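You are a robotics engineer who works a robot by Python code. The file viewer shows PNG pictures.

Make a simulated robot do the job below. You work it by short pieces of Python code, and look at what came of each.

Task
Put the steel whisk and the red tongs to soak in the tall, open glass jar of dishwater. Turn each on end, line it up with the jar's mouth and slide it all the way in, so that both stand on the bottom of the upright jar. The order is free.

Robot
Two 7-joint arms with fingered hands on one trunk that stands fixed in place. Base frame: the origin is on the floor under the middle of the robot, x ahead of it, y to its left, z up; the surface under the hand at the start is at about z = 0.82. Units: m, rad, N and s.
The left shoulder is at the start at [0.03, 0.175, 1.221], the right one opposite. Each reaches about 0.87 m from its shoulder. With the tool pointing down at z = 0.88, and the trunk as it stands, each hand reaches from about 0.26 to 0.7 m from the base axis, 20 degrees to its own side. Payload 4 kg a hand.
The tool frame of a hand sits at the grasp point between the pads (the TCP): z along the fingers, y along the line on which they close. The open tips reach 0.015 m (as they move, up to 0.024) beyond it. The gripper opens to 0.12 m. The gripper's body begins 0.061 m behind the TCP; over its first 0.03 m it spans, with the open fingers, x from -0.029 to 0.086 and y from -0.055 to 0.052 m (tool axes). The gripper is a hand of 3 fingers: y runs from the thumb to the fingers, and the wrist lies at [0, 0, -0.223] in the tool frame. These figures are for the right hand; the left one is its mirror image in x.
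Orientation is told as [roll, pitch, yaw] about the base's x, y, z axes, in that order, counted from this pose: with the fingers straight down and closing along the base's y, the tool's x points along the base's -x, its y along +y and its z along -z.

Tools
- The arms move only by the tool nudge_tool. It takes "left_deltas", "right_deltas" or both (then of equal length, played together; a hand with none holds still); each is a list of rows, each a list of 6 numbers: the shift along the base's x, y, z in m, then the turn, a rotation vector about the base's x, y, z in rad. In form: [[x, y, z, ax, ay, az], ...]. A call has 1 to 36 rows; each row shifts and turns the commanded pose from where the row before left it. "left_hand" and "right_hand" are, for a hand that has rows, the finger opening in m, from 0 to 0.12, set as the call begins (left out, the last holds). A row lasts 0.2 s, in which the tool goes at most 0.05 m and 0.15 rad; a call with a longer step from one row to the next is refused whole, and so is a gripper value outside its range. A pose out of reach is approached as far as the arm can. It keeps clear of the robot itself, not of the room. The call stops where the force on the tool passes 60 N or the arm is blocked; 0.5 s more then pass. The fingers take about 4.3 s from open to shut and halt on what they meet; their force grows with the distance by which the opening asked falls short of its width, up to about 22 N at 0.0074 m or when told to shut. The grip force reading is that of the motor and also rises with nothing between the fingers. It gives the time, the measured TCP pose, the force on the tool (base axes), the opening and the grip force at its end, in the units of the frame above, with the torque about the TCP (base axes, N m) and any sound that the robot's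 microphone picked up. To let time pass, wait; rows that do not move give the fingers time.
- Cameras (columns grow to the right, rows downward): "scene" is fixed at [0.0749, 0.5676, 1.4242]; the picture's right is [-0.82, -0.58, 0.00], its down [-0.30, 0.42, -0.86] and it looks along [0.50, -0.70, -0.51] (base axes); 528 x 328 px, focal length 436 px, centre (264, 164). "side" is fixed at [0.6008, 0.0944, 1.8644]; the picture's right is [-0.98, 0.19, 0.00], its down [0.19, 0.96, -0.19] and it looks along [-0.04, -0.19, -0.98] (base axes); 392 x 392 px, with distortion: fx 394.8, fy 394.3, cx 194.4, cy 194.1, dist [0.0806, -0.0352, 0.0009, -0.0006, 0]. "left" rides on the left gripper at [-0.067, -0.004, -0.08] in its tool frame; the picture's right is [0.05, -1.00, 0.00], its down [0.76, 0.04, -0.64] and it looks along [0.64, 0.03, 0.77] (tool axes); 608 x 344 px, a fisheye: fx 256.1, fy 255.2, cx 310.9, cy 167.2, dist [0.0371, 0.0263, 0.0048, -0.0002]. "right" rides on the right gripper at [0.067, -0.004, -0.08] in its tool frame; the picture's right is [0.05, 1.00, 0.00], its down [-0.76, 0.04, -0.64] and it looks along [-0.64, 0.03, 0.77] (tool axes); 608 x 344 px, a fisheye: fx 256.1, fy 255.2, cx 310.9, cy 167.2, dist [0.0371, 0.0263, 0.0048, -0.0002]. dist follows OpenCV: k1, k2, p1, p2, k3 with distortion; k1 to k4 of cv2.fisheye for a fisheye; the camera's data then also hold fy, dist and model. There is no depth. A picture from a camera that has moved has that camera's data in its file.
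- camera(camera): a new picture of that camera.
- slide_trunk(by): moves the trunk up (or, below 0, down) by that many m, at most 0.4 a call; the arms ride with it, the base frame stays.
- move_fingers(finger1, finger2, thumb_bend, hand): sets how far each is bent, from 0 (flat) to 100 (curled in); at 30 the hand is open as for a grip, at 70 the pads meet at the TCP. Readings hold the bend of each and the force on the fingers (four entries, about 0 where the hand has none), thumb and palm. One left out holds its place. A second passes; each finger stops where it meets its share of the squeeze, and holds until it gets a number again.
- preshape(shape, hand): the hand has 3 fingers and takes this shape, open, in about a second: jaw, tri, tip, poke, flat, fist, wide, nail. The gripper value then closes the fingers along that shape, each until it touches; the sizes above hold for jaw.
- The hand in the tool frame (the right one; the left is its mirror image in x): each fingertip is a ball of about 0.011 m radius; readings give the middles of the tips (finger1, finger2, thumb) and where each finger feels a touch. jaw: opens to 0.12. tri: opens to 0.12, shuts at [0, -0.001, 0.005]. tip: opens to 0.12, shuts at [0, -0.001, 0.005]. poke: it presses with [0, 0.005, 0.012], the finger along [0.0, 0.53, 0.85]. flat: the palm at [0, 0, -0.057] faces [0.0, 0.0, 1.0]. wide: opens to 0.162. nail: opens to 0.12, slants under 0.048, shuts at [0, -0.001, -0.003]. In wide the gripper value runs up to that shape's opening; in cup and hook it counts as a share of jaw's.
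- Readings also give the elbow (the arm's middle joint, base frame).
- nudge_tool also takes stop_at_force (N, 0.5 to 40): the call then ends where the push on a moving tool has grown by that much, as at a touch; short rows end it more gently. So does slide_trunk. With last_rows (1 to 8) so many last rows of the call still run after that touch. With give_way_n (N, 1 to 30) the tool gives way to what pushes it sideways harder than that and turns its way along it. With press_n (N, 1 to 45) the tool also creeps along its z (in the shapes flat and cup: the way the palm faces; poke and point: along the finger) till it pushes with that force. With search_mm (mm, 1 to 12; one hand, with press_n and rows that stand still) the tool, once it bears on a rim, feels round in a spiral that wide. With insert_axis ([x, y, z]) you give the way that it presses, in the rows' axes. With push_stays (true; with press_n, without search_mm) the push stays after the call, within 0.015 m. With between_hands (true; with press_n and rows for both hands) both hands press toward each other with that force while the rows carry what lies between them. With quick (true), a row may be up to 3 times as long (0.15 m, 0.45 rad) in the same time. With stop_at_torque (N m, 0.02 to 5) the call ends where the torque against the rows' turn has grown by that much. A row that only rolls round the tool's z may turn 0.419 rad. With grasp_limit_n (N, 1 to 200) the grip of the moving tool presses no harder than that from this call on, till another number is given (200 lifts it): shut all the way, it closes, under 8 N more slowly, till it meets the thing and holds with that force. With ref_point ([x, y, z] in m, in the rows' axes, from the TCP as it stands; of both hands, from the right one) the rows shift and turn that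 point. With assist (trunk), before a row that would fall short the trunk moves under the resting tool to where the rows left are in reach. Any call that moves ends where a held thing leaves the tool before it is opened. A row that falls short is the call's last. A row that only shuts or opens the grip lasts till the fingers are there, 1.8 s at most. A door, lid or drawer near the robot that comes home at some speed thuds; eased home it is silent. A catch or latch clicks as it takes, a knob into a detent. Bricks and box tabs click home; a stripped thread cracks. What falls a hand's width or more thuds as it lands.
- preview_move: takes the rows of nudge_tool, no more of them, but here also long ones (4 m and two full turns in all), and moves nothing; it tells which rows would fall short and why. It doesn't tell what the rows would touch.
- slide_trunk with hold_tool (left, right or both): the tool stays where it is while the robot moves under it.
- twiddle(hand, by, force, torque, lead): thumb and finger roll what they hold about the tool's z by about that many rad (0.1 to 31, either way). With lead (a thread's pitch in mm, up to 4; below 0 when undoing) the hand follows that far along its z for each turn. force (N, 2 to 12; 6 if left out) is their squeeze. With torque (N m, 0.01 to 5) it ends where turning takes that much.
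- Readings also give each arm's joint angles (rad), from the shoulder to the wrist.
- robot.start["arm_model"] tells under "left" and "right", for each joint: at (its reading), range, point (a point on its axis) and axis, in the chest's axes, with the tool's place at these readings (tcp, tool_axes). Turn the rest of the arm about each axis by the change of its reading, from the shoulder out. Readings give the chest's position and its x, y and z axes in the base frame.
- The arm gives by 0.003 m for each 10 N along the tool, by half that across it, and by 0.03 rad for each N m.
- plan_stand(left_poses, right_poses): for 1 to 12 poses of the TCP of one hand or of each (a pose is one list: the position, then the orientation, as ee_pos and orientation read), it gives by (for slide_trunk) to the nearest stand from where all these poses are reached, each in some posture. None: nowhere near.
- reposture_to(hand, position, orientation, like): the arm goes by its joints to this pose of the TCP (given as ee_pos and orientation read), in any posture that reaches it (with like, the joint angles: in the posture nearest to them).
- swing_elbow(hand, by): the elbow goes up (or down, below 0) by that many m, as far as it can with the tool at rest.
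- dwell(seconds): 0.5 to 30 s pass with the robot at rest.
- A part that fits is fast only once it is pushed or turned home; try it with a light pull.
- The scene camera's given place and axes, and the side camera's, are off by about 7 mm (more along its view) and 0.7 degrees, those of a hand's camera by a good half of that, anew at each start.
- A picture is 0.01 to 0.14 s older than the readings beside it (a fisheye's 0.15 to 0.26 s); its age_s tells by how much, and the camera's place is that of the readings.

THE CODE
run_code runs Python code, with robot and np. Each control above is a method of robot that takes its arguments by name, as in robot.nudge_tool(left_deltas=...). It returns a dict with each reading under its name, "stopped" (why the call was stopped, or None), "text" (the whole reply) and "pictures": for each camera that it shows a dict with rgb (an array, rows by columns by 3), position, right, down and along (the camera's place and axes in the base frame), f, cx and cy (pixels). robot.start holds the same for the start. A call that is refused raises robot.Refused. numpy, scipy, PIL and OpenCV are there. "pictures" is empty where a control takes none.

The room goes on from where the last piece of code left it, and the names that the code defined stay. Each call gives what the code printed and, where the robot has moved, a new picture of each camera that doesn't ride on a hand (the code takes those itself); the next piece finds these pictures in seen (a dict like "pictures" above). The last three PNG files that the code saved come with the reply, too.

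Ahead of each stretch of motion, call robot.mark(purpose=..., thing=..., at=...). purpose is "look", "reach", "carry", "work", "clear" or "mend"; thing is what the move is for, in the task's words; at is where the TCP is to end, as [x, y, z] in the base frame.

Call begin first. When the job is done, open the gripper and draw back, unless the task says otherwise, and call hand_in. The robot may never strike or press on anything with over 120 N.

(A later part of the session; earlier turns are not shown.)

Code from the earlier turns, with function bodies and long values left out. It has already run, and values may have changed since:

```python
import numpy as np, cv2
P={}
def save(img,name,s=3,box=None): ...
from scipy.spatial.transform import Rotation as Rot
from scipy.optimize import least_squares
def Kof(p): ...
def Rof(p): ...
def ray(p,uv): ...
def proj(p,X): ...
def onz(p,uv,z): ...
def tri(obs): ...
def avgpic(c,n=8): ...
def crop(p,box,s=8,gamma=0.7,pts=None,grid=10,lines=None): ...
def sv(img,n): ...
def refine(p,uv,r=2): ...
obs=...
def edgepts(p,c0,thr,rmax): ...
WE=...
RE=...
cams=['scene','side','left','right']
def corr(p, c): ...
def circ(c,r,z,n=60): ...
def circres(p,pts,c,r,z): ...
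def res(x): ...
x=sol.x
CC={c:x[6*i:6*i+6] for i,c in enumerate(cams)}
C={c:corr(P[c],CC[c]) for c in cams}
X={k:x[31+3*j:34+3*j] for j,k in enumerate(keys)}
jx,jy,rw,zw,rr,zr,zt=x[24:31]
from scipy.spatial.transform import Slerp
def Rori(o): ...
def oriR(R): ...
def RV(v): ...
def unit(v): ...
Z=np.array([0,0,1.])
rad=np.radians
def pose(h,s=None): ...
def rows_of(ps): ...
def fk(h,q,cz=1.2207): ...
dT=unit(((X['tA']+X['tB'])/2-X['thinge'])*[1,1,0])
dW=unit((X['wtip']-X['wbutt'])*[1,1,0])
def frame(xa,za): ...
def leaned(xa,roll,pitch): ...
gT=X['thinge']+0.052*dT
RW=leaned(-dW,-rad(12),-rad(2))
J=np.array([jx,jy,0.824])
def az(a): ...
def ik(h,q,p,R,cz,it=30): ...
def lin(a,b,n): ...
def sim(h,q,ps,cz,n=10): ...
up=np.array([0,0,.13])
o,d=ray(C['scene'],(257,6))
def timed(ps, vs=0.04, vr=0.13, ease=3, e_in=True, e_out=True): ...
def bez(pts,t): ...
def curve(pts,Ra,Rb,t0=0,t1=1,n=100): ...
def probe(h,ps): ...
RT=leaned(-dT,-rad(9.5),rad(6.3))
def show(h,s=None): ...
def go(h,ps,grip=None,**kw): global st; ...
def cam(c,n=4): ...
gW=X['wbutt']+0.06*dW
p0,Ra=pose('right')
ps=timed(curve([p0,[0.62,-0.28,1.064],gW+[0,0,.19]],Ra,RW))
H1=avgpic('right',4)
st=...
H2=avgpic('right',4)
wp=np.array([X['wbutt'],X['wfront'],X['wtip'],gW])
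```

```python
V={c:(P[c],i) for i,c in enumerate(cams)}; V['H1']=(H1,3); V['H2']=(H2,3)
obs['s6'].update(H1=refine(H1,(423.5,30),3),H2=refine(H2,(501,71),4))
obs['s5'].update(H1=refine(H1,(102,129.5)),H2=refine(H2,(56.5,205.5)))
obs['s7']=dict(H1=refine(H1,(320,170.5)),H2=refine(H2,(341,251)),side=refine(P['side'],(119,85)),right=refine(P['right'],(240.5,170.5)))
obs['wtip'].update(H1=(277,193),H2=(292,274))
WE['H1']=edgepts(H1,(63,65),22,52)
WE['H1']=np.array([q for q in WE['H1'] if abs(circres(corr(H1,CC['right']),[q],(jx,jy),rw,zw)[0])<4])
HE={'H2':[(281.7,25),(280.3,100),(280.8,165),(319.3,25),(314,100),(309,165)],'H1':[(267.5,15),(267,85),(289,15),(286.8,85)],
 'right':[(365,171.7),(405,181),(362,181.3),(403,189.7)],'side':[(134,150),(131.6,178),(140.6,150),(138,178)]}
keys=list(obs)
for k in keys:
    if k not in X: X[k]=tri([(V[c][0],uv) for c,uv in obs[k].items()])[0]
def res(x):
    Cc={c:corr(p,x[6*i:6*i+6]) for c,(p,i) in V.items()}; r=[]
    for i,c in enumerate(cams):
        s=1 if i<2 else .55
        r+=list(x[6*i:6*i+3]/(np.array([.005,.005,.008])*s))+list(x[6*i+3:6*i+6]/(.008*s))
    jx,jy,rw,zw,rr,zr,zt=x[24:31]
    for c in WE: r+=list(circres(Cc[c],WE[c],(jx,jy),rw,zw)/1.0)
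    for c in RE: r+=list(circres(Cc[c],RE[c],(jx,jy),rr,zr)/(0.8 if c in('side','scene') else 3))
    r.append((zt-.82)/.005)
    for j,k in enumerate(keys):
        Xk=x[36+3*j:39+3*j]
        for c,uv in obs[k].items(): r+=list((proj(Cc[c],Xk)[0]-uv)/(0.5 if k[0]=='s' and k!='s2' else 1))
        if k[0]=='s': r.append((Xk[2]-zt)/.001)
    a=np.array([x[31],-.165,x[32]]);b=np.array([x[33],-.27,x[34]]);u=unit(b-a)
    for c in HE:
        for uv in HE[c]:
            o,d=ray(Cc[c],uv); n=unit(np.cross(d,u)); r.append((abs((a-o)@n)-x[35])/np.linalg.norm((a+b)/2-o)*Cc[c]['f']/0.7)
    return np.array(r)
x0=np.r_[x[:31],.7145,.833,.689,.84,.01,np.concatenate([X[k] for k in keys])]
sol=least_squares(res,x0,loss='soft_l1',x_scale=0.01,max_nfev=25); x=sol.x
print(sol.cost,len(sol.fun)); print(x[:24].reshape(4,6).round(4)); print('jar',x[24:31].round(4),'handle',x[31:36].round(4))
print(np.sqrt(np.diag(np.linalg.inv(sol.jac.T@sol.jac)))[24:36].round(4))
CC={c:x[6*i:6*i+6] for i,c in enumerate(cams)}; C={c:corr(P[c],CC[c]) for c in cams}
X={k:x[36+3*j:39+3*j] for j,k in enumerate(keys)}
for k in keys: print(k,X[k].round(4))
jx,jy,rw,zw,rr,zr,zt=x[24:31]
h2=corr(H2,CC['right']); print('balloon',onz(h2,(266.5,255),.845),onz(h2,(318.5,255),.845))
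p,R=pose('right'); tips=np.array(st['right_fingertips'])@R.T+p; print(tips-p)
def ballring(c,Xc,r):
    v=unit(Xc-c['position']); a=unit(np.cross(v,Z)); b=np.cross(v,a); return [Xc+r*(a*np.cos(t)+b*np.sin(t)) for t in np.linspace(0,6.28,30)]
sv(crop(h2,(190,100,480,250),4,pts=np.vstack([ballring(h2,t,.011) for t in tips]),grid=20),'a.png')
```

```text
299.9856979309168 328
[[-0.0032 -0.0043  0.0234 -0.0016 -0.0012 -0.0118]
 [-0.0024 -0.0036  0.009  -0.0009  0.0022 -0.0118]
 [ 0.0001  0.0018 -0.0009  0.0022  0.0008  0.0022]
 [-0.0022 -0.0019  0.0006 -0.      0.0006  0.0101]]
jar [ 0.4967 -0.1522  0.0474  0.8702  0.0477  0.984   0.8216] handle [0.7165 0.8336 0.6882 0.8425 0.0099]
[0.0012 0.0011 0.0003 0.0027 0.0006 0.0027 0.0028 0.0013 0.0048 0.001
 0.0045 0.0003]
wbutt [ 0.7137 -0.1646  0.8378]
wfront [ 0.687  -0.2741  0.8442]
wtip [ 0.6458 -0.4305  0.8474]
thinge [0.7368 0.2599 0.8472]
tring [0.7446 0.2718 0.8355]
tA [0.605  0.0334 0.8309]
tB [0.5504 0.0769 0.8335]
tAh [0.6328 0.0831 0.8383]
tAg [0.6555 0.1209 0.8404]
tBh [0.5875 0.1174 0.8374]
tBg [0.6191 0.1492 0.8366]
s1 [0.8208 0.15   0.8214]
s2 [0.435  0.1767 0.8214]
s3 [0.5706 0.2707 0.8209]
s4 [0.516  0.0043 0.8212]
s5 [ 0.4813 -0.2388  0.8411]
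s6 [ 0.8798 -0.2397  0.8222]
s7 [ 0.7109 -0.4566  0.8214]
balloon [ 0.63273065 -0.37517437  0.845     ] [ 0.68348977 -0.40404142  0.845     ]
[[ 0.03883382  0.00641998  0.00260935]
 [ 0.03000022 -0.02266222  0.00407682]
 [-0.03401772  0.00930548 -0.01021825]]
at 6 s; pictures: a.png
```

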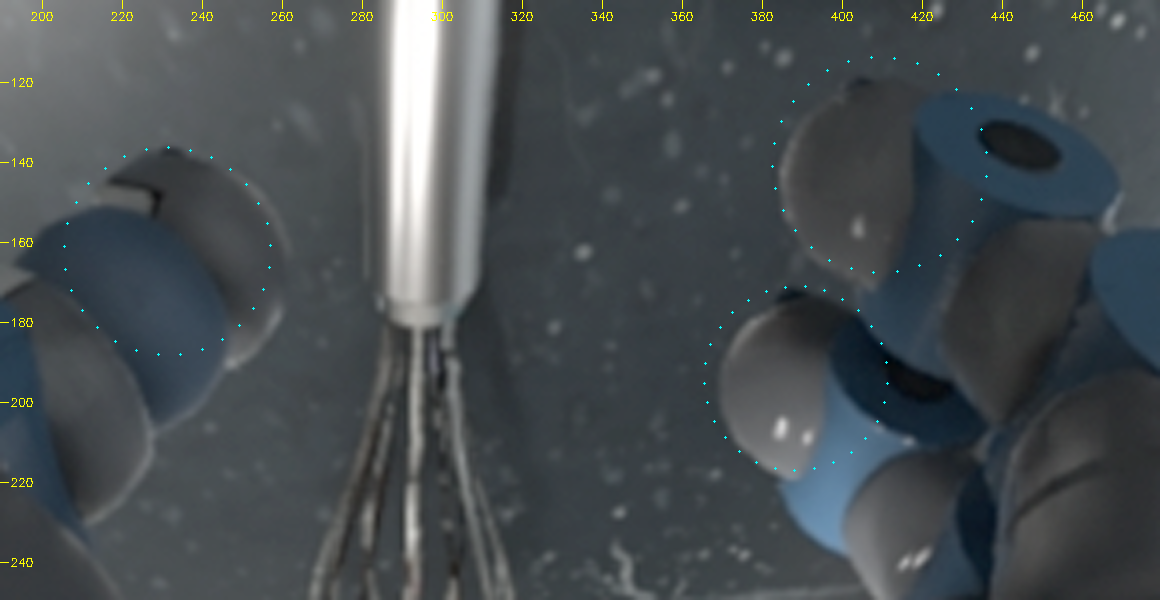

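```python
obs['s8']={k:obs['s5'].pop(k) for k in ('H1','H2')}
X['s5']=np.array([.4976,-.3097,.82])
for c in ('H1','H2'): print(onz(corr(V[c][0],CC['right']),obs['s8'][c],.821))
print(obs['s8'],obs['s5'])
X['s8']=onz(corr(H1,CC['right']),obs['s8']['H1'],.821)
keys=list(obs)
def refit():
    global x,CC,C,X,jx,jy,rw,zw,rr,zr,zt,sol
    x0=np.r_[x[:36],np.concatenate([X[k] for k in keys])]
    sol=least_squares(res,x0,loss='soft_l1',x_scale=0.01,max_nfev=25); x=sol.x
    print(sol.cost,len(sol.fun)); print(x[:24].reshape(4,6).round(4)); print('jar',x[24:31].round(4),'handle',x[31:36].round(4))
    CC={c:x[6*i:6*i+6] for i,c in enumerate(cams)}; C={c:corr(p,x[6*i:6*i+6]) for c,(p,i) in V.items()}
    X={k:x[36+3*j:39+3*j] for j,k in enumerate(keys)}
    for k in keys: print(k,X[k].round(4),{c:(proj(C[c],X[k])[0]-uv).round(1).tolist() for c,uv in obs[k].items()})
    jx,jy,rw,zw,rr,zr,zt=x[24:31]
refit()
```

```text
[ 0.45012443 -0.24884885  0.821     ]
[ 0.44893371 -0.251862    0.821     ]
{'H1': (np.float64(101.95358800428419), np.float64(129.48482684755444)), 'H2': (np.float64(56.1862684729064), np.float64(205.2770935960591))} {'side': (np.float64(204.00000000000003), np.float64(118.88461538461539)), 'right': (np.float64(341.89986882378656), np.float64(46.81023174464364))}
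68.21154769892973 329
[[-0.0027 -0.0042  0.0243 -0.002  -0.001  -0.0112]
 [-0.0024 -0.0032  0.0093 -0.0019  0.0022 -0.0106]
 [ 0.0006  0.0021 -0.0007  0.0022  0.0004  0.0021]
 [-0.0026 -0.0023  0.      0.0023  0.0002  0.0108]]
jar [ 0.4965 -0.1525  0.0474  0.8707  0.0478  0.9843  0.8216] handle [0.7158 0.8351 0.6875 0.844  0.0098]
wbutt [ 0.7136 -0.1649  0.8384] {'scene': [0.4, 0.1], 'side': [1.0, 1.3], 'right': [-0.6, 0.7]}
wfront [ 0.6871 -0.2744  0.8449] {'scene': [-0.1, -0.3], 'side': [-0.0, 0.1], 'right': [-0.0, -0.2]}
wtip [ 0.6455 -0.4306  0.848 ] {'scene': [-0.9, -0.3], 'side': [0.6, -0.3], 'right': [1.0, -1.4], 'H1': [1.9, 2.3], 'H2': [-0.1, -0.3]}
thinge [0.736  0.2593 0.8478] {'scene': [0.6, 1.0], 'side': [-0.6, -0.1], 'right': [0.5, 1.3]}
tring [0.7439 0.2712 0.8358] {'scene': [-0.3, -0.0], 'side': [0.1, -0.3]}
tA [0.6047 0.0329 0.8316] {'scene': [0.4, 1.3], 'side': [-0.5, -0.7], 'right': [0.4, 0.6]}
tB [0.5501 0.0763 0.834 ] {'scene': [-0.1, 0.9], 'right': [0.9, 0.1], 'left': [0.5, -0.3]}
tAh [0.6324 0.0826 0.8389] {'scene': [0.0, -0.5], 'side': [-0.1, 0.6], 'right': [-0.1, -0.5]}
tAg [0.6551 0.1204 0.8411] {'scene': [-0.6, -1.4], 'side': [0.4, 0.3], 'right': [-0.3, -1.3]}
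tBh [0.5871 0.1169 0.8379] {'scene': [0.0, -0.5], 'side': [0.0, 0.6], 'right': [-0.2, -0.4]}
tBg [0.6187 0.1487 0.8371] {'scene': [0.0, -0.1], 'side': [-0.3, 0.1], 'right': [0.1, -0.3]}
s1 [0.8203 0.1495 0.8216] {'scene': [0.1, -0.1], 'side': [-0.0, 0.2]}
s2 [0.4348 0.1759 0.8215] {'scene': [-0.2, -0.2], 'side': [-0.0, -0.5], 'left': [-0.3, 0.2]}
s3 [0.5702 0.2699 0.821 ] {'scene': [-0.1, -0.2], 'side': [-0.0, -0.2], 'left': [-0.1, 0.1]}
s4 [0.5158 0.0037 0.8215] {'scene': [-0.0, 0.2], 'side': [-0.1, 0.0], 'left': [0.1, -0.0], 'right': [0.2, -0.0]}
s5 [ 0.4975 -0.312   0.8217] {'side': [0.1, 0.0], 'right': [-0.0, 0.0]}
s6 [ 0.8798 -0.2395  0.8223] {'side': [0.1, -0.3], 'right': [-0.1, -0.1], 'H1': [0.7, -0.1], 'H2': [-0.3, -0.1]}
s7 [ 0.711  -0.4569  0.8218] {'H1': [-1.8, 10.6], 'H2': [0.5, -0.5], 'side': [-0.2, 0.1], 'right': [0.1, -0.0]}
s8 [ 0.4496 -0.2506  0.8219] {'H1': [0.6, 1.2], 'H2': [-0.3, -0.5]}
at 6 s; pictures: none, as the robot has not moved
```

```python
del obs['s7']['H1']
ha=np.array([x[31],-.165,x[32]]);hb=np.array([x[33],-.27,x[34]]); uW=unit(hb-ha); dW=unit(uW*[1,1,0])
gW=ha+0.061*uW; gW[2]=0.8415
RW=leaned(-dW,-rad(9.7),-rad(2.5)); w=gW-.223*RW[:,2]; print(gW,np.linalg.norm(w-[.03,-.175,1.0917]))
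ps=timed(curve([pose('right')[0],gW],pose('right')[1],RW),vs=0.005,ease=1)
pv=robot.preview_move(right_deltas=rows_of(ps))['text']; print(pv)
if pv.startswith('every'):
    go('right',ps,0.038,stop_at_force=3)
H3=avgpic('right',4); sv(crop(H3,(0,0,608,344),2,grid=50),'a.png')
```

```text
[ 0.699968   -0.22370667  0.8415    ] 0.6376666896925833
every row is in reach
right fingertips at the last pose, as now bent (base frame): [[0.738, -0.218, 0.842], [0.73, -0.247, 0.844], [0.665, -0.214, 0.832]]
t 10.1 stopped stopped in row 14 (right hand): the force on the tool changed by as much as was asked; the commanded pose now lies on the row's line, as far along as the tool got chest [0.0004, -0.0002, 1.0916]
   right ee_pos [0.7, -0.2228, 0.8428]
   right orientation [0.178, -0.039, -1.842]
   right ft_force [0.5, -0.6, 2.4]
   right moment [0.03, 0.03, 0.0]
   right finger_gap 0.0374
   right finger_force 0.1
   right bend [57.0, 57.0, 57.0]
   right finger forces [0.0, 0.1, 0.1, 0.1, 1.7, 0.0]
   right fingertips [[0.0149, 0.0299, 0.005], [-0.0143, 0.0304, 0.0053], [0.0, -0.0307, 0.0024]]
   right joint angles [-0.045, 1.356, -0.403, 0.548, -0.04, 1.075, 0.244]
   right elbow [0.3634, -0.1857, 1.1276]
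   ["right joints allow a turn about the tool's z of: [2.967, -3.316]", "stopped in row 14 (right hand): the force on the tool changed by as much as was asked; the commanded pose now lies on the row's line, as far along as the tool got", 'right_touch: [None, None, [0.0073, -0.0323, 0.0177]]', "right joints allow a turn about the tool's z of: [2.967, -3.316]"]
at 10 s; pictures: scene, side, a.png
```

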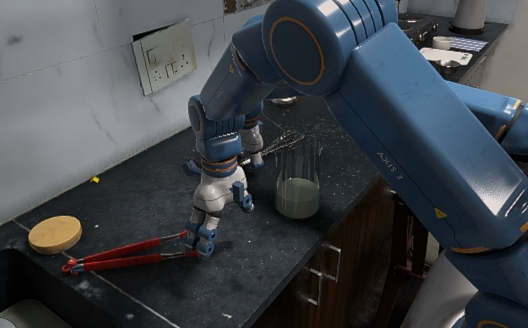

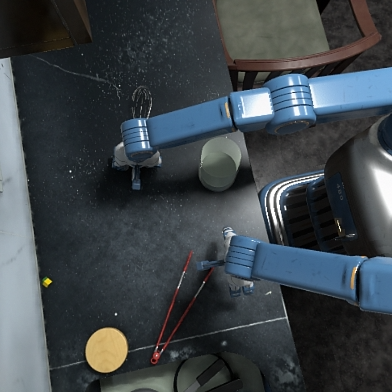

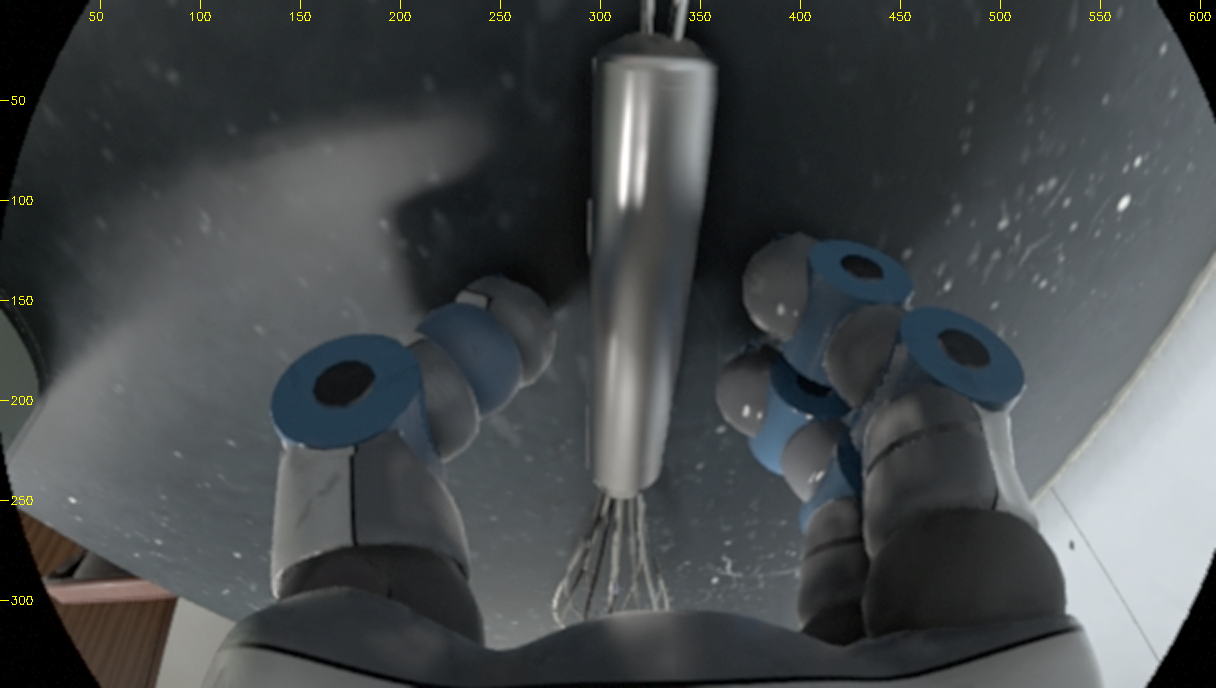

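```python
st=robot.nudge_tool(right_deltas=[[0]*6]*2,right_hand=0.0); show('right')
H4=avgpic('right',4); sv(crop(H4,(0,0,608,344),2,grid=50),'a.png')
```

```text
t 12.3 stopped None chest [0.0006, -0.0002, 1.0916]
   right ee_pos [0.7006, -0.2233, 0.843]
   right orientation [0.178, -0.039, -1.842]
   right ft_force [0.3, -0.6, 0.0]
   right moment [0.04, -0.02, 0.01]
   right finger_gap 0.0151
   right finger_force 22.1
   right bend [66.0, 66.0, 64.0]
   right finger forces [9.9, 9.5, 0.1, 0.0, 18.3, 0.1]
   right fingertips [[0.0153, 0.0158, 0.0053], [-0.0152, 0.0166, 0.0056], [0.0006, -0.0205, 0.0032]]
   right joint angles [-0.045, 1.351, -0.405, 0.559, -0.04, 1.07, 0.244]
   right elbow [0.3615, -0.1861, 1.1301]
   ["right joints allow a turn about the tool's z of: [2.967, -3.316]", 'right_mean force: [-0.03, -0.16, 0.47]', 'right_touch: [[0.0152, 0.0086, 0.0051], [-0.015, 0.0093, 0.0049], [-0.0004, -0.0122, 0.0051]]', "right joints allow a turn about the tool's z of: [2.967, -3.316]"]
at 12 s; pictures: scene, side, a.png
```

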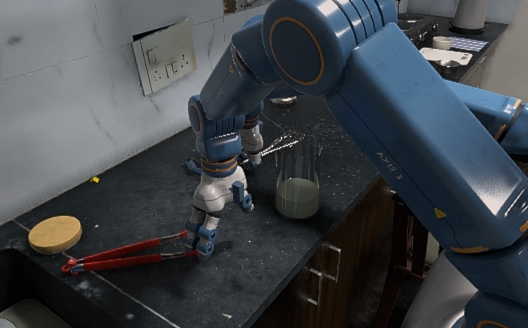

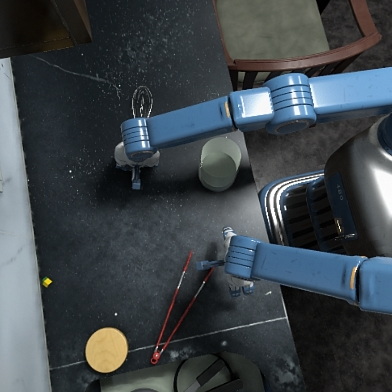

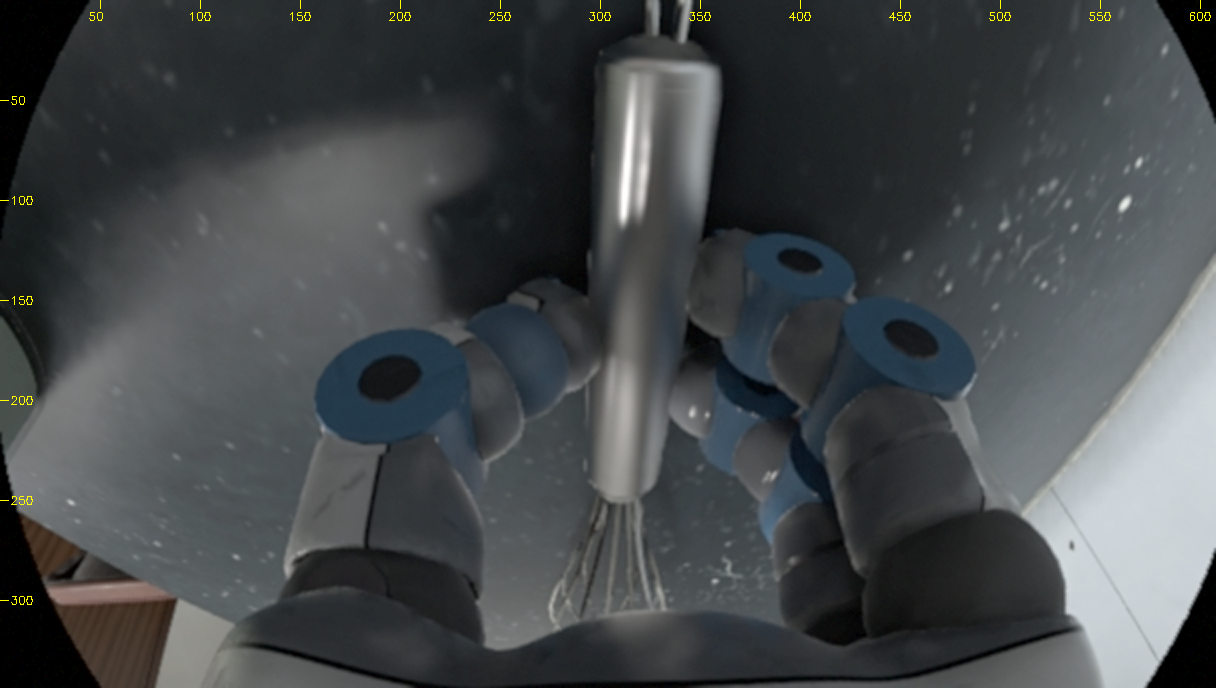

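```python
pg,Rg=pose('right')
hW=np.array([0,-.002,.005]); tW=Rg.T@(X['wtip']-[0,0,.0015]-pg)+[0,-.002,0]; print('tip in tool',tW)
aW=unit(hW-tW); LW=np.linalg.norm(hW-tW)
FW=frame(aW,np.array([0,0,1.])-aW*aW[2])   # whisk frame in the tool: x to the butt
J=np.array([0.4965,-0.151,0.825])
def wpose(tip,A,lean=0,laz=-50):
    R=RV(np.cross(Z,az(laz))*rad(lean))@frame(Z,az(A))@FW.T
    return np.array(tip)-R@tW,R
for A in (35,45,55,65):
    top=wpose(J+0.004*az(-50)+[0,0,.185],A); end=wpose(J+0.013*az(-50),A,7)
    cv=curve([pg,pg+[-.01,0,.2],top[0]+[0.07,-0.09,0.02],top[0]],Rg,top[1],0.04,1,14)
    ps=cv+lin(top,end,2)
    print(A); probe('right',ps)
    if A in (45,55): sim('right',st['right_joint angles'],ps,1.0916,5)
for p,R in cv:
    t=p+R@tW; print(p.round(3),t.round(3),np.linalg.norm((t-J)[:2]).round(3))
```

```text
tip in tool [-0.21449105 -0.000408    0.00518648]
35
   n 16 1 every row is in reach
   n 16 -1 every row is in reach
45
   n 16 1 every row is in reach
   n 16 -1 every row is in reach
   [ 0.697 -0.224  0.886] [-0.08  1.26 -0.41  0.62 -0.04  1.1   0.24] 0.0001 elbow [ 0.357 -0.189  1.162]
   [ 0.69  -0.224  0.928] [-0.1   1.14 -0.39  0.74 -0.03  1.09  0.23] 0.0001 elbow [ 0.346 -0.195  1.202]
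   [ 0.68  -0.225  0.97 ] [-0.11  1.   -0.36  0.86  0.01  1.06  0.2 ] 0.0001 elbow [ 0.328 -0.209  1.241]
   [ 0.668 -0.226  1.01 ] [-0.09  0.86 -0.31  0.99  0.07  1.02  0.18] 0.0001 elbow [ 0.305 -0.228  1.276]
   [ 0.654 -0.227  1.048] [-0.05  0.73 -0.25  1.11  0.16  0.98  0.13] 0.0 elbow [ 0.277 -0.25   1.305]
   [ 0.638 -0.226  1.083] [ 0.02  0.6  -0.17  1.23  0.29  0.93  0.07] 0.0 elbow [ 0.247 -0.273  1.327]
   [ 0.621 -0.225  1.116] [ 0.12  0.49 -0.09  1.36  0.45  0.88 -0.02] 0.0 elbow [ 0.216 -0.294  1.344]
   [ 0.603 -0.222  1.146] [ 0.22  0.39 -0.    1.48  0.65  0.85 -0.14] 0.0 elbow [ 0.186 -0.309  1.356]
   [ 0.585 -0.218  1.171] [ 0.32  0.31  0.07  1.61  0.89  0.84 -0.29] 0.0 elbow [ 0.16  -0.318  1.366]
   [ 0.566 -0.211  1.193] [ 0.4   0.24  0.12  1.73  1.12  0.86 -0.45] 0.0 elbow [ 0.137 -0.321  1.374]
   [ 0.548 -0.202  1.209] [ 0.44  0.18  0.14  1.86  1.33  0.9  -0.59] 0.0 elbow [ 0.119 -0.319  1.381]
   [ 0.53  -0.191  1.22 ] [ 0.46  0.14  0.16  1.97  1.5   0.95 -0.71] 0.0 elbow [ 0.105 -0.316  1.386]
   [ 0.513 -0.177  1.225] [ 0.46  0.09  0.17  2.07  1.62  0.98 -0.8 ] 0.0 elbow [ 0.093 -0.311  1.391]
   [ 0.497 -0.159  1.224] [ 0.45  0.06  0.18  2.16  1.7   0.98 -0.87] 0.0001 elbow [ 0.082 -0.305  1.396]
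   [ 0.508 -0.172  1.131] [ 0.51  0.29  0.14  2.19  1.75  1.09 -1.09] 0.0 elbow [ 0.146 -0.337  1.361]
   [ 0.52  -0.186  1.038] [ 0.57  0.56  0.09  2.12  1.74  1.17 -1.23] 0.0 elbow [ 0.206 -0.368  1.302]
55
   n 16 1 every row is in reach
   n 16 -1 every row is in reach
   [ 0.697 -0.224  0.886] [-0.08  1.26 -0.41  0.62 -0.04  1.1   0.24] 0.0001 elbow [ 0.357 -0.189  1.162]
   [ 0.69  -0.224  0.928] [-0.1   1.14 -0.39  0.73 -0.03  1.1   0.22] 0.0001 elbow [ 0.346 -0.196  1.2  ]
   [ 0.68  -0.225  0.97 ] [-0.1   1.01 -0.35  0.84  0.01  1.09  0.19] 0.0001 elbow [ 0.33  -0.21   1.237]
   [ 0.668 -0.226  1.01 ] [-0.07  0.88 -0.3   0.94  0.08  1.07  0.15] 0.0 elbow [ 0.309 -0.229  1.269]
   [ 0.654 -0.227  1.048] [-0.02  0.76 -0.23  1.04  0.17  1.05  0.1 ] 0.0 elbow [ 0.284 -0.252  1.296]
   [ 0.639 -0.226  1.083] [ 0.05  0.64 -0.16  1.15  0.29  1.03  0.04] 0.0 elbow [ 0.257 -0.275  1.317]
   [ 0.622 -0.225  1.116] [ 0.14  0.54 -0.08  1.25  0.45  1.02 -0.05] 0.0 elbow [ 0.23  -0.296  1.332]
   [ 0.604 -0.222  1.146] [ 0.24  0.46  0.    1.36  0.62  1.01 -0.15] 0.0 elbow [ 0.204 -0.312  1.343]
   [ 0.585 -0.218  1.171] [ 0.33  0.38  0.07  1.48  0.82  1.01 -0.26] 0.0 elbow [ 0.18  -0.323  1.352]
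   [ 0.567 -0.211  1.193] [ 0.41  0.32  0.11  1.59  1.01  1.04 -0.38] 0.0 elbow [ 0.16  -0.328  1.36 ]
   [ 0.548 -0.203  1.209] [ 0.46  0.27  0.15  1.71  1.18  1.07 -0.49] 0.0 elbow [ 0.143 -0.329  1.367]
   [ 0.531 -0.191  1.22 ] [ 0.49  0.23  0.17  1.82  1.32  1.1  -0.59] 0.0 elbow [ 0.129 -0.327  1.373]
   [ 0.514 -0.177  1.225] [ 0.5   0.18  0.18  1.93  1.42  1.12 -0.67] 0.0001 elbow [ 0.117 -0.323  1.379]
   [ 0.498 -0.159  1.224] [ 0.49  0.15  0.2   2.02  1.49  1.12 -0.73] 0.0001 elbow [ 0.107 -0.318  1.385]
   [ 0.509 -0.173  1.131] [ 0.55  0.37  0.16  2.04  1.52  1.18 -0.94] 0.0 elbow [ 0.163 -0.348  1.346]
   [ 0.52  -0.186  1.037] [ 0.61  0.62  0.12  1.97  1.5   1.23 -1.07] 0.0 elbow [ 0.216 -0.377  1.284]
65
   n 16 1 every row is in reach
   n 16 -1 right hand would fall short: row 24 (row 24: joint 2, 7 at its end (1 is at the shoulder); short by 0.001 m and 0.175 rad; another posture of the arm reaches the last pose; with assist the robot looks
[ 0.701 -0.223  0.843] [ 0.644 -0.43   0.846] 0.316
[ 0.697 -0.224  0.886] [ 0.64  -0.43   0.888] 0.314
[ 0.69  -0.224  0.928] [ 0.633 -0.431  0.92 ] 0.312
[ 0.68  -0.226  0.97 ] [ 0.624 -0.431  0.943] 0.307
[ 0.668 -0.226  1.01 ] [ 0.613 -0.427  0.957] 0.3
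[ 0.655 -0.227  1.048] [ 0.602 -0.418  0.965] 0.287
[ 0.639 -0.227  1.083] [ 0.591 -0.401  0.969] 0.268
[ 0.622 -0.225  1.116] [ 0.58  -0.378  0.972] 0.242
[ 0.604 -0.222  1.146] [ 0.57  -0.348  0.975] 0.21
[ 0.586 -0.218  1.171] [ 0.56  -0.313  0.981] 0.174
[ 0.568 -0.211  1.193] [ 0.549 -0.276  0.989] 0.136
[ 0.549 -0.203  1.209] [ 0.538 -0.24   0.998] 0.098
[ 0.531 -0.191  1.22 ] [ 0.526 -0.206  1.006] 0.063
[ 0.515 -0.177  1.225] [ 0.513 -0.177  1.011] 0.031
[ 0.499 -0.159  1.224] [ 0.499 -0.154  1.01 ] 0.004
at 12 s; pictures: scene, side
```

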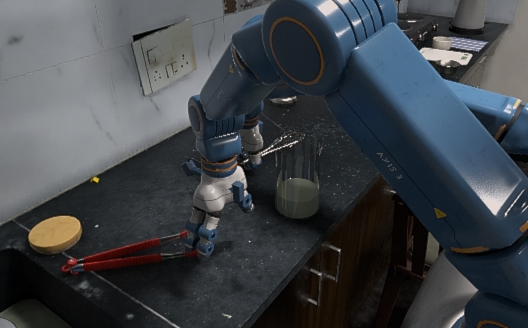

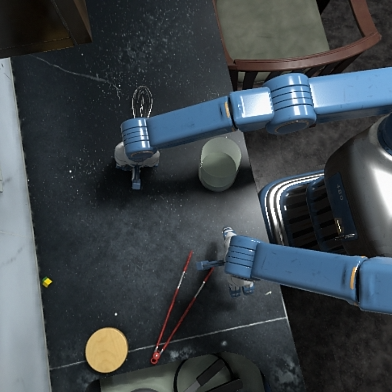

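```python
AW=50
top=wpose(J+0.004*az(-50)+[0,0,.185],AW); end=wpose(J+0.013*az(-50),AW,7)
ps=timed(curve([pg,pg+[-.01,0,.2],top[0]+[0.06,-0.08,0.035],top[0]],Rg,top[1],0.04,1),vs=0.035,vr=0.12); print(len(ps))
pv=robot.preview_move(right_deltas=rows_of(ps))['text']; print(pv)
if pv.startswith('every'):
    robot.mark(purpose='carry',thing='steel whisk',at=list(map(float,end[0])))
    go('right',ps)
def whiskpts():
    p,R=pose('right'); t=p+R@tW; a=R@aW; return np.array([t+a*s for s in np.linspace(0,.275,12)])
def jarpts(): return np.vstack([circ((jx,jy),rr,zr,30),circ((jx,jy),rr,zt,30)])
pts=np.vstack([whiskpts(),jarpts()])
S={c:cam(c) for c in cams}
sv(np.hstack([crop(S['scene'],(250,20,360,230),5,pts=pts),crop(S['side'],(180,60,310,270),5,pts=pts)]),'a.png')
sv(np.vstack([crop(S[c],(0,0,608,344),2,pts=pts,grid=50) for c in ('left','right')]),'b.png')
```

```text
21
every row is in reach
right fingertips at the last pose, as now bent (base frame): [[0.513, -0.165, 1.239], [0.513, -0.166, 1.209], [0.484, -0.144, 1.225]]
t 16.7 stopped None chest [0.0005, -0.0002, 1.0916]
   right ee_pos [0.4957, -0.1593, 1.2252]
   right orientation [-0.487, 1.566, -2.753]
   right ft_force [0.0, 0.3, -0.3]
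   right moment [-0.01, 0.03, 0.01]
   right finger_gap 0.015
   right finger_force 22.2
   right bend [66.0, 66.0, 64.0]
   right finger forces [9.8, 9.8, 0.1, 0.0, 18.5, 0.0]
   right fingertips [[0.0153, 0.0158, 0.0053], [-0.0152, 0.0166, 0.0056], [0.0006, -0.0205, 0.0032]]
   right joint angles [0.469, 0.094, 0.182, 2.096, 1.58, 1.049, -0.791]
   right elbow [0.0947, -0.306, 1.3919]
   ["right joints allow a turn about the tool's z of: [3.665, -2.094]", 'right_touch: [[0.0144, 0.0095, 0.0048], [-0.0151, 0.0087, 0.0049], [0.0001, -0.0121, 0.0058]]', "right joints allow a turn about the tool's z of: [3.665, -2.094]"]
at 17 s; pictures: scene, side, a.png, b.png
```

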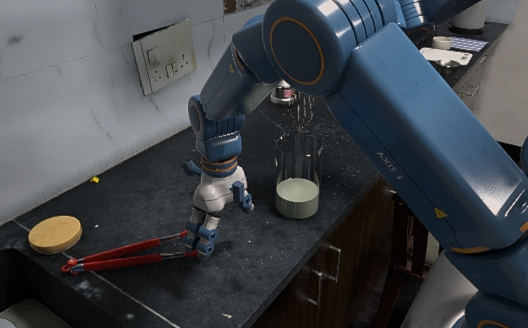

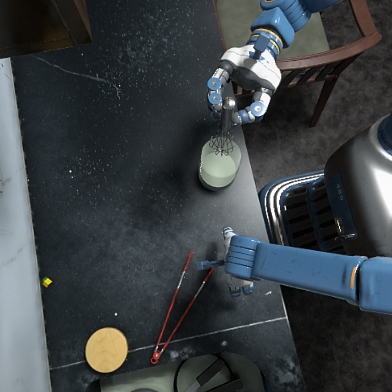

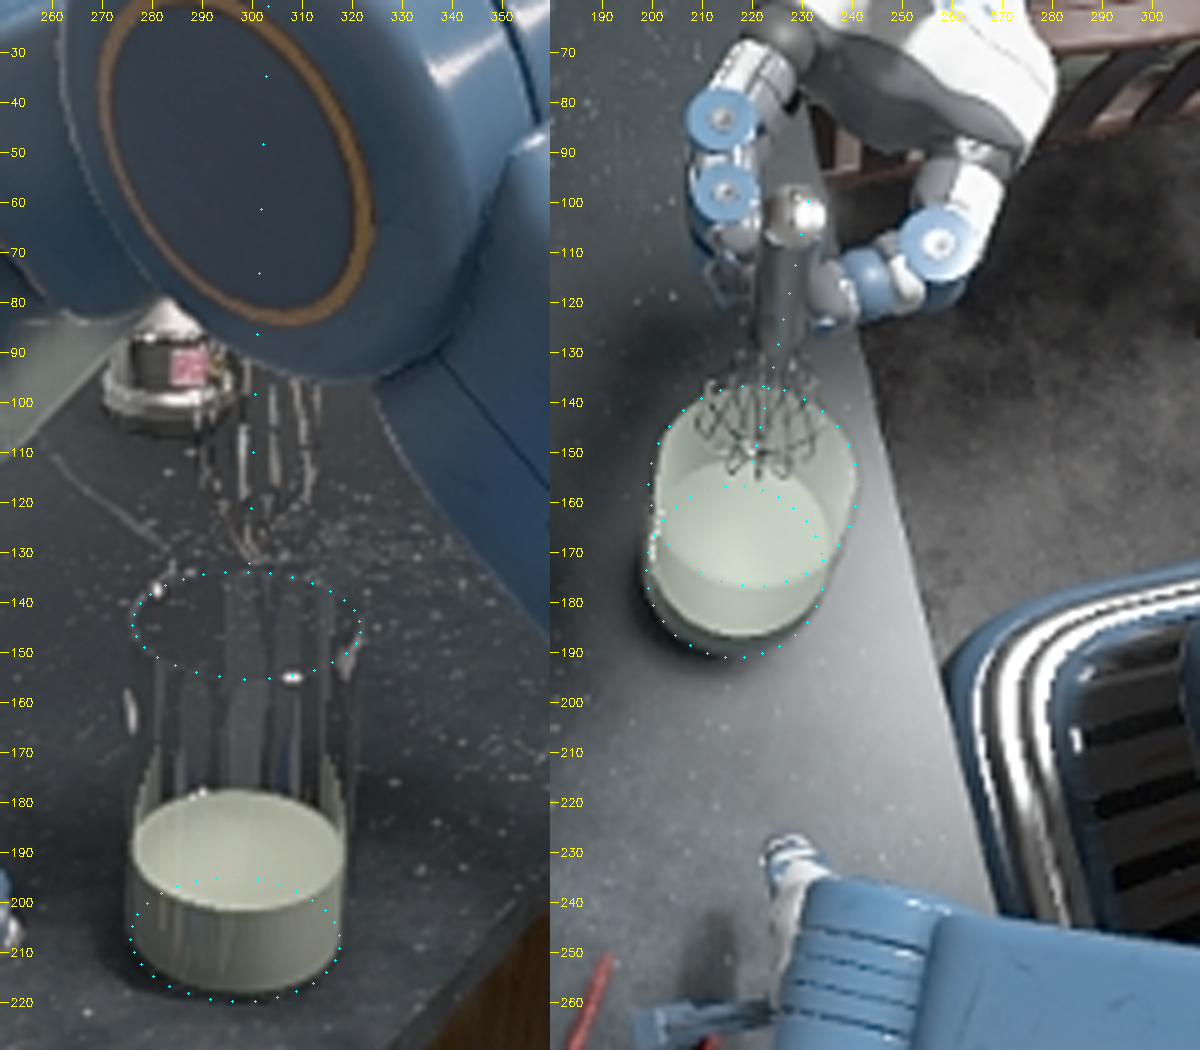

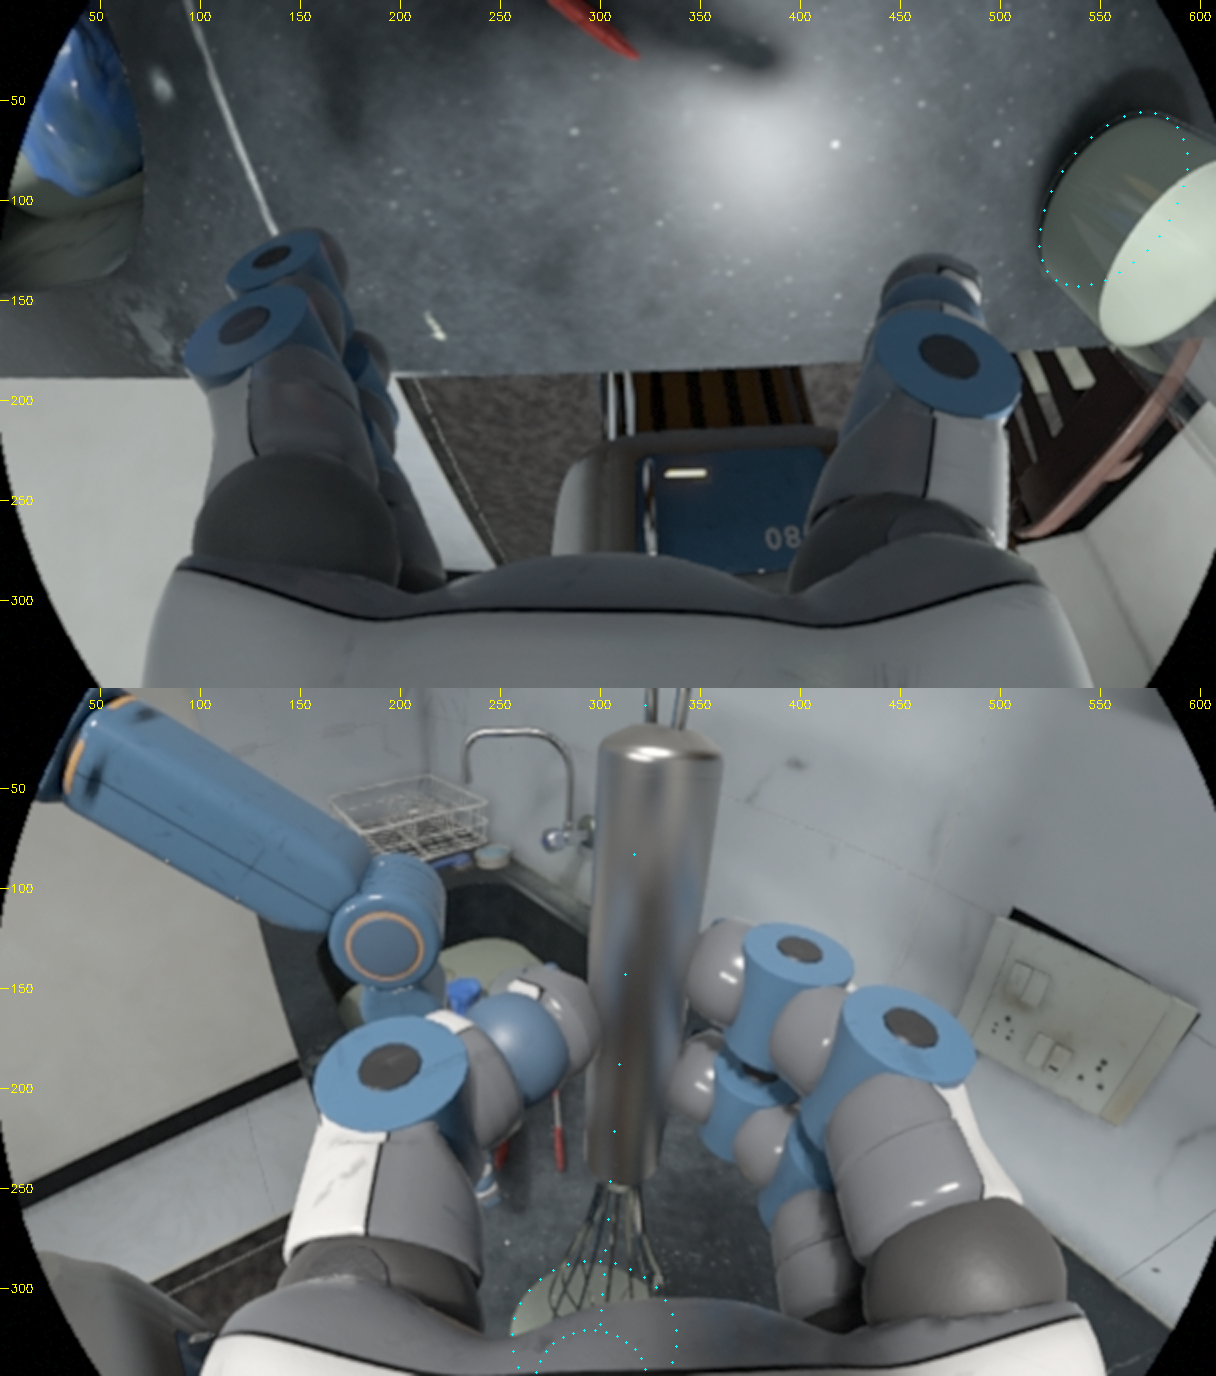

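```python
tm,e=tri([(S['scene'],(299.7,131)),(S['side'],(220.6,150.3))]); p,R=pose('right'); print(tm,e,p+R@tW)
J=np.array([jx,jy,0.825])
off=(tm-(p+R@tW))*[1,1,0]; print(off)
tW=tW+R.T@off*0.7
near=wpose(J+0.012*az(-50)+[0,0,.014],AW,7.3)
assert np.linalg.norm(off)<0.006
ps=timed([pose('right')]+lin(pose('right'),near,20),vs=0.02,ease=2); print(len(ps))
go('right',ps)
if st['stopped'] is None and np.linalg.norm(st['right_ft_force'])<2:
    st=robot.nudge_tool(right_deltas=[[0,0,-.003,0,0,0]]*2+[[0,0,-.0015,0,0,0]]*11,stop_at_force=2.5); show('right')
print('tip',whiskpts()[0])
pts=np.vstack([whiskpts(),jarpts()])
S={c:cam(c) for c in cams}
sv(np.hstack([crop(S['scene'],(250,70,360,230),6,pts=pts),crop(S['side'],(180,60,290,220),6,pts=pts)]),'a.png')
sv(np.vstack([crop(S[c],(0,0,608,344),2,pts=pts,grid=50) for c in ('left','right')]),'b.png')
```

```text
[ 0.49696903 -0.15752392  1.01317467] [0.0012, 0.0012] [ 0.49775673 -0.15544564  1.01069035]
[-0.0007877  -0.00207829  0.        ]
12
t 19.3 stopped None chest [0.0006, -0.0003, 1.0916]
   right ee_pos [0.5217, -0.185, 1.0516]
   right orientation [-1.752, 1.433, 2.259]
   right ft_force [-0.1, -0.4, -0.4]
   right moment [0.04, 0.03, -0.03]
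   right finger_gap 0.015
   right finger_force 22.4
   right bend [66.0, 66.0, 64.0]
   right finger forces [10.3, 9.6, 0.0, 0.1, 18.6, 0.0]
   right fingertips [[0.0157, 0.0175, 0.0054], [-0.0163, 0.0156, 0.0052], [0.0006, -0.0205, 0.0032]]
   right joint angles [0.572, 0.553, 0.101, 2.051, 1.628, 1.194, -1.115]
   right elbow [0.203, -0.368, 1.3039]
   ["right joints allow a turn about the tool's z of: [4.014, -1.92]", 'right_touch: [[0.0152, 0.0088, 0.0046], [-0.016, 0.0094, 0.0056], [-0.0005, -0.0119, 0.0055]]', "right joints allow a turn about the tool's z of: [4.014, -1.92]"]
t 21.8 stopped stopped in row 8 (right hand): the force on the tool changed by as much as was asked; the commanded pose now lies on the row's line, as far along as the tool got chest [0.0003, -0.0002, 1.0916]
   right ee_pos [0.5215, -0.186, 1.0397]
   right orientation [-1.748, 1.433, 2.26]
   right ft_force [0.2, 0.2, 1.5]
   right moment [0.05, 0.02, -0.01]
   right finger_gap 0.0147
   right finger_force 22.2
   right bend [66.0, 66.0, 64.0]
   right finger forces [10.3, 9.5, 0.0, 0.0, 18.8, 0.1]
   right fingertips [[0.0157, 0.0175, 0.0054], [-0.0163, 0.0156, 0.0052], [0.0006, -0.0205, 0.0032]]
   right joint angles [0.578, 0.586, 0.098, 2.042, 1.628, 1.199, -1.138]
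   right elbow [0.2119, -0.3699, 1.2954]
   ["right joints allow a turn about the tool's z of: [4.014, -1.745]", "stopped in row 8 (right hand): the force on the tool changed by as much as was asked; the commanded pose now lies on the row's line, as far along as the tool got", 'right_touch: [[0.0155, 0.009, 0.0048], [-0.0151, 0.0075, 0.0052], [-0.0005, -0.012, 0.0047]]', "right joints allow a turn about the tool's z of: [4.014, -1.745]"]
tip [ 0.50524993 -0.16049898  0.82731345]
at 22 s; pictures: scene, side, a.png, b.png
```

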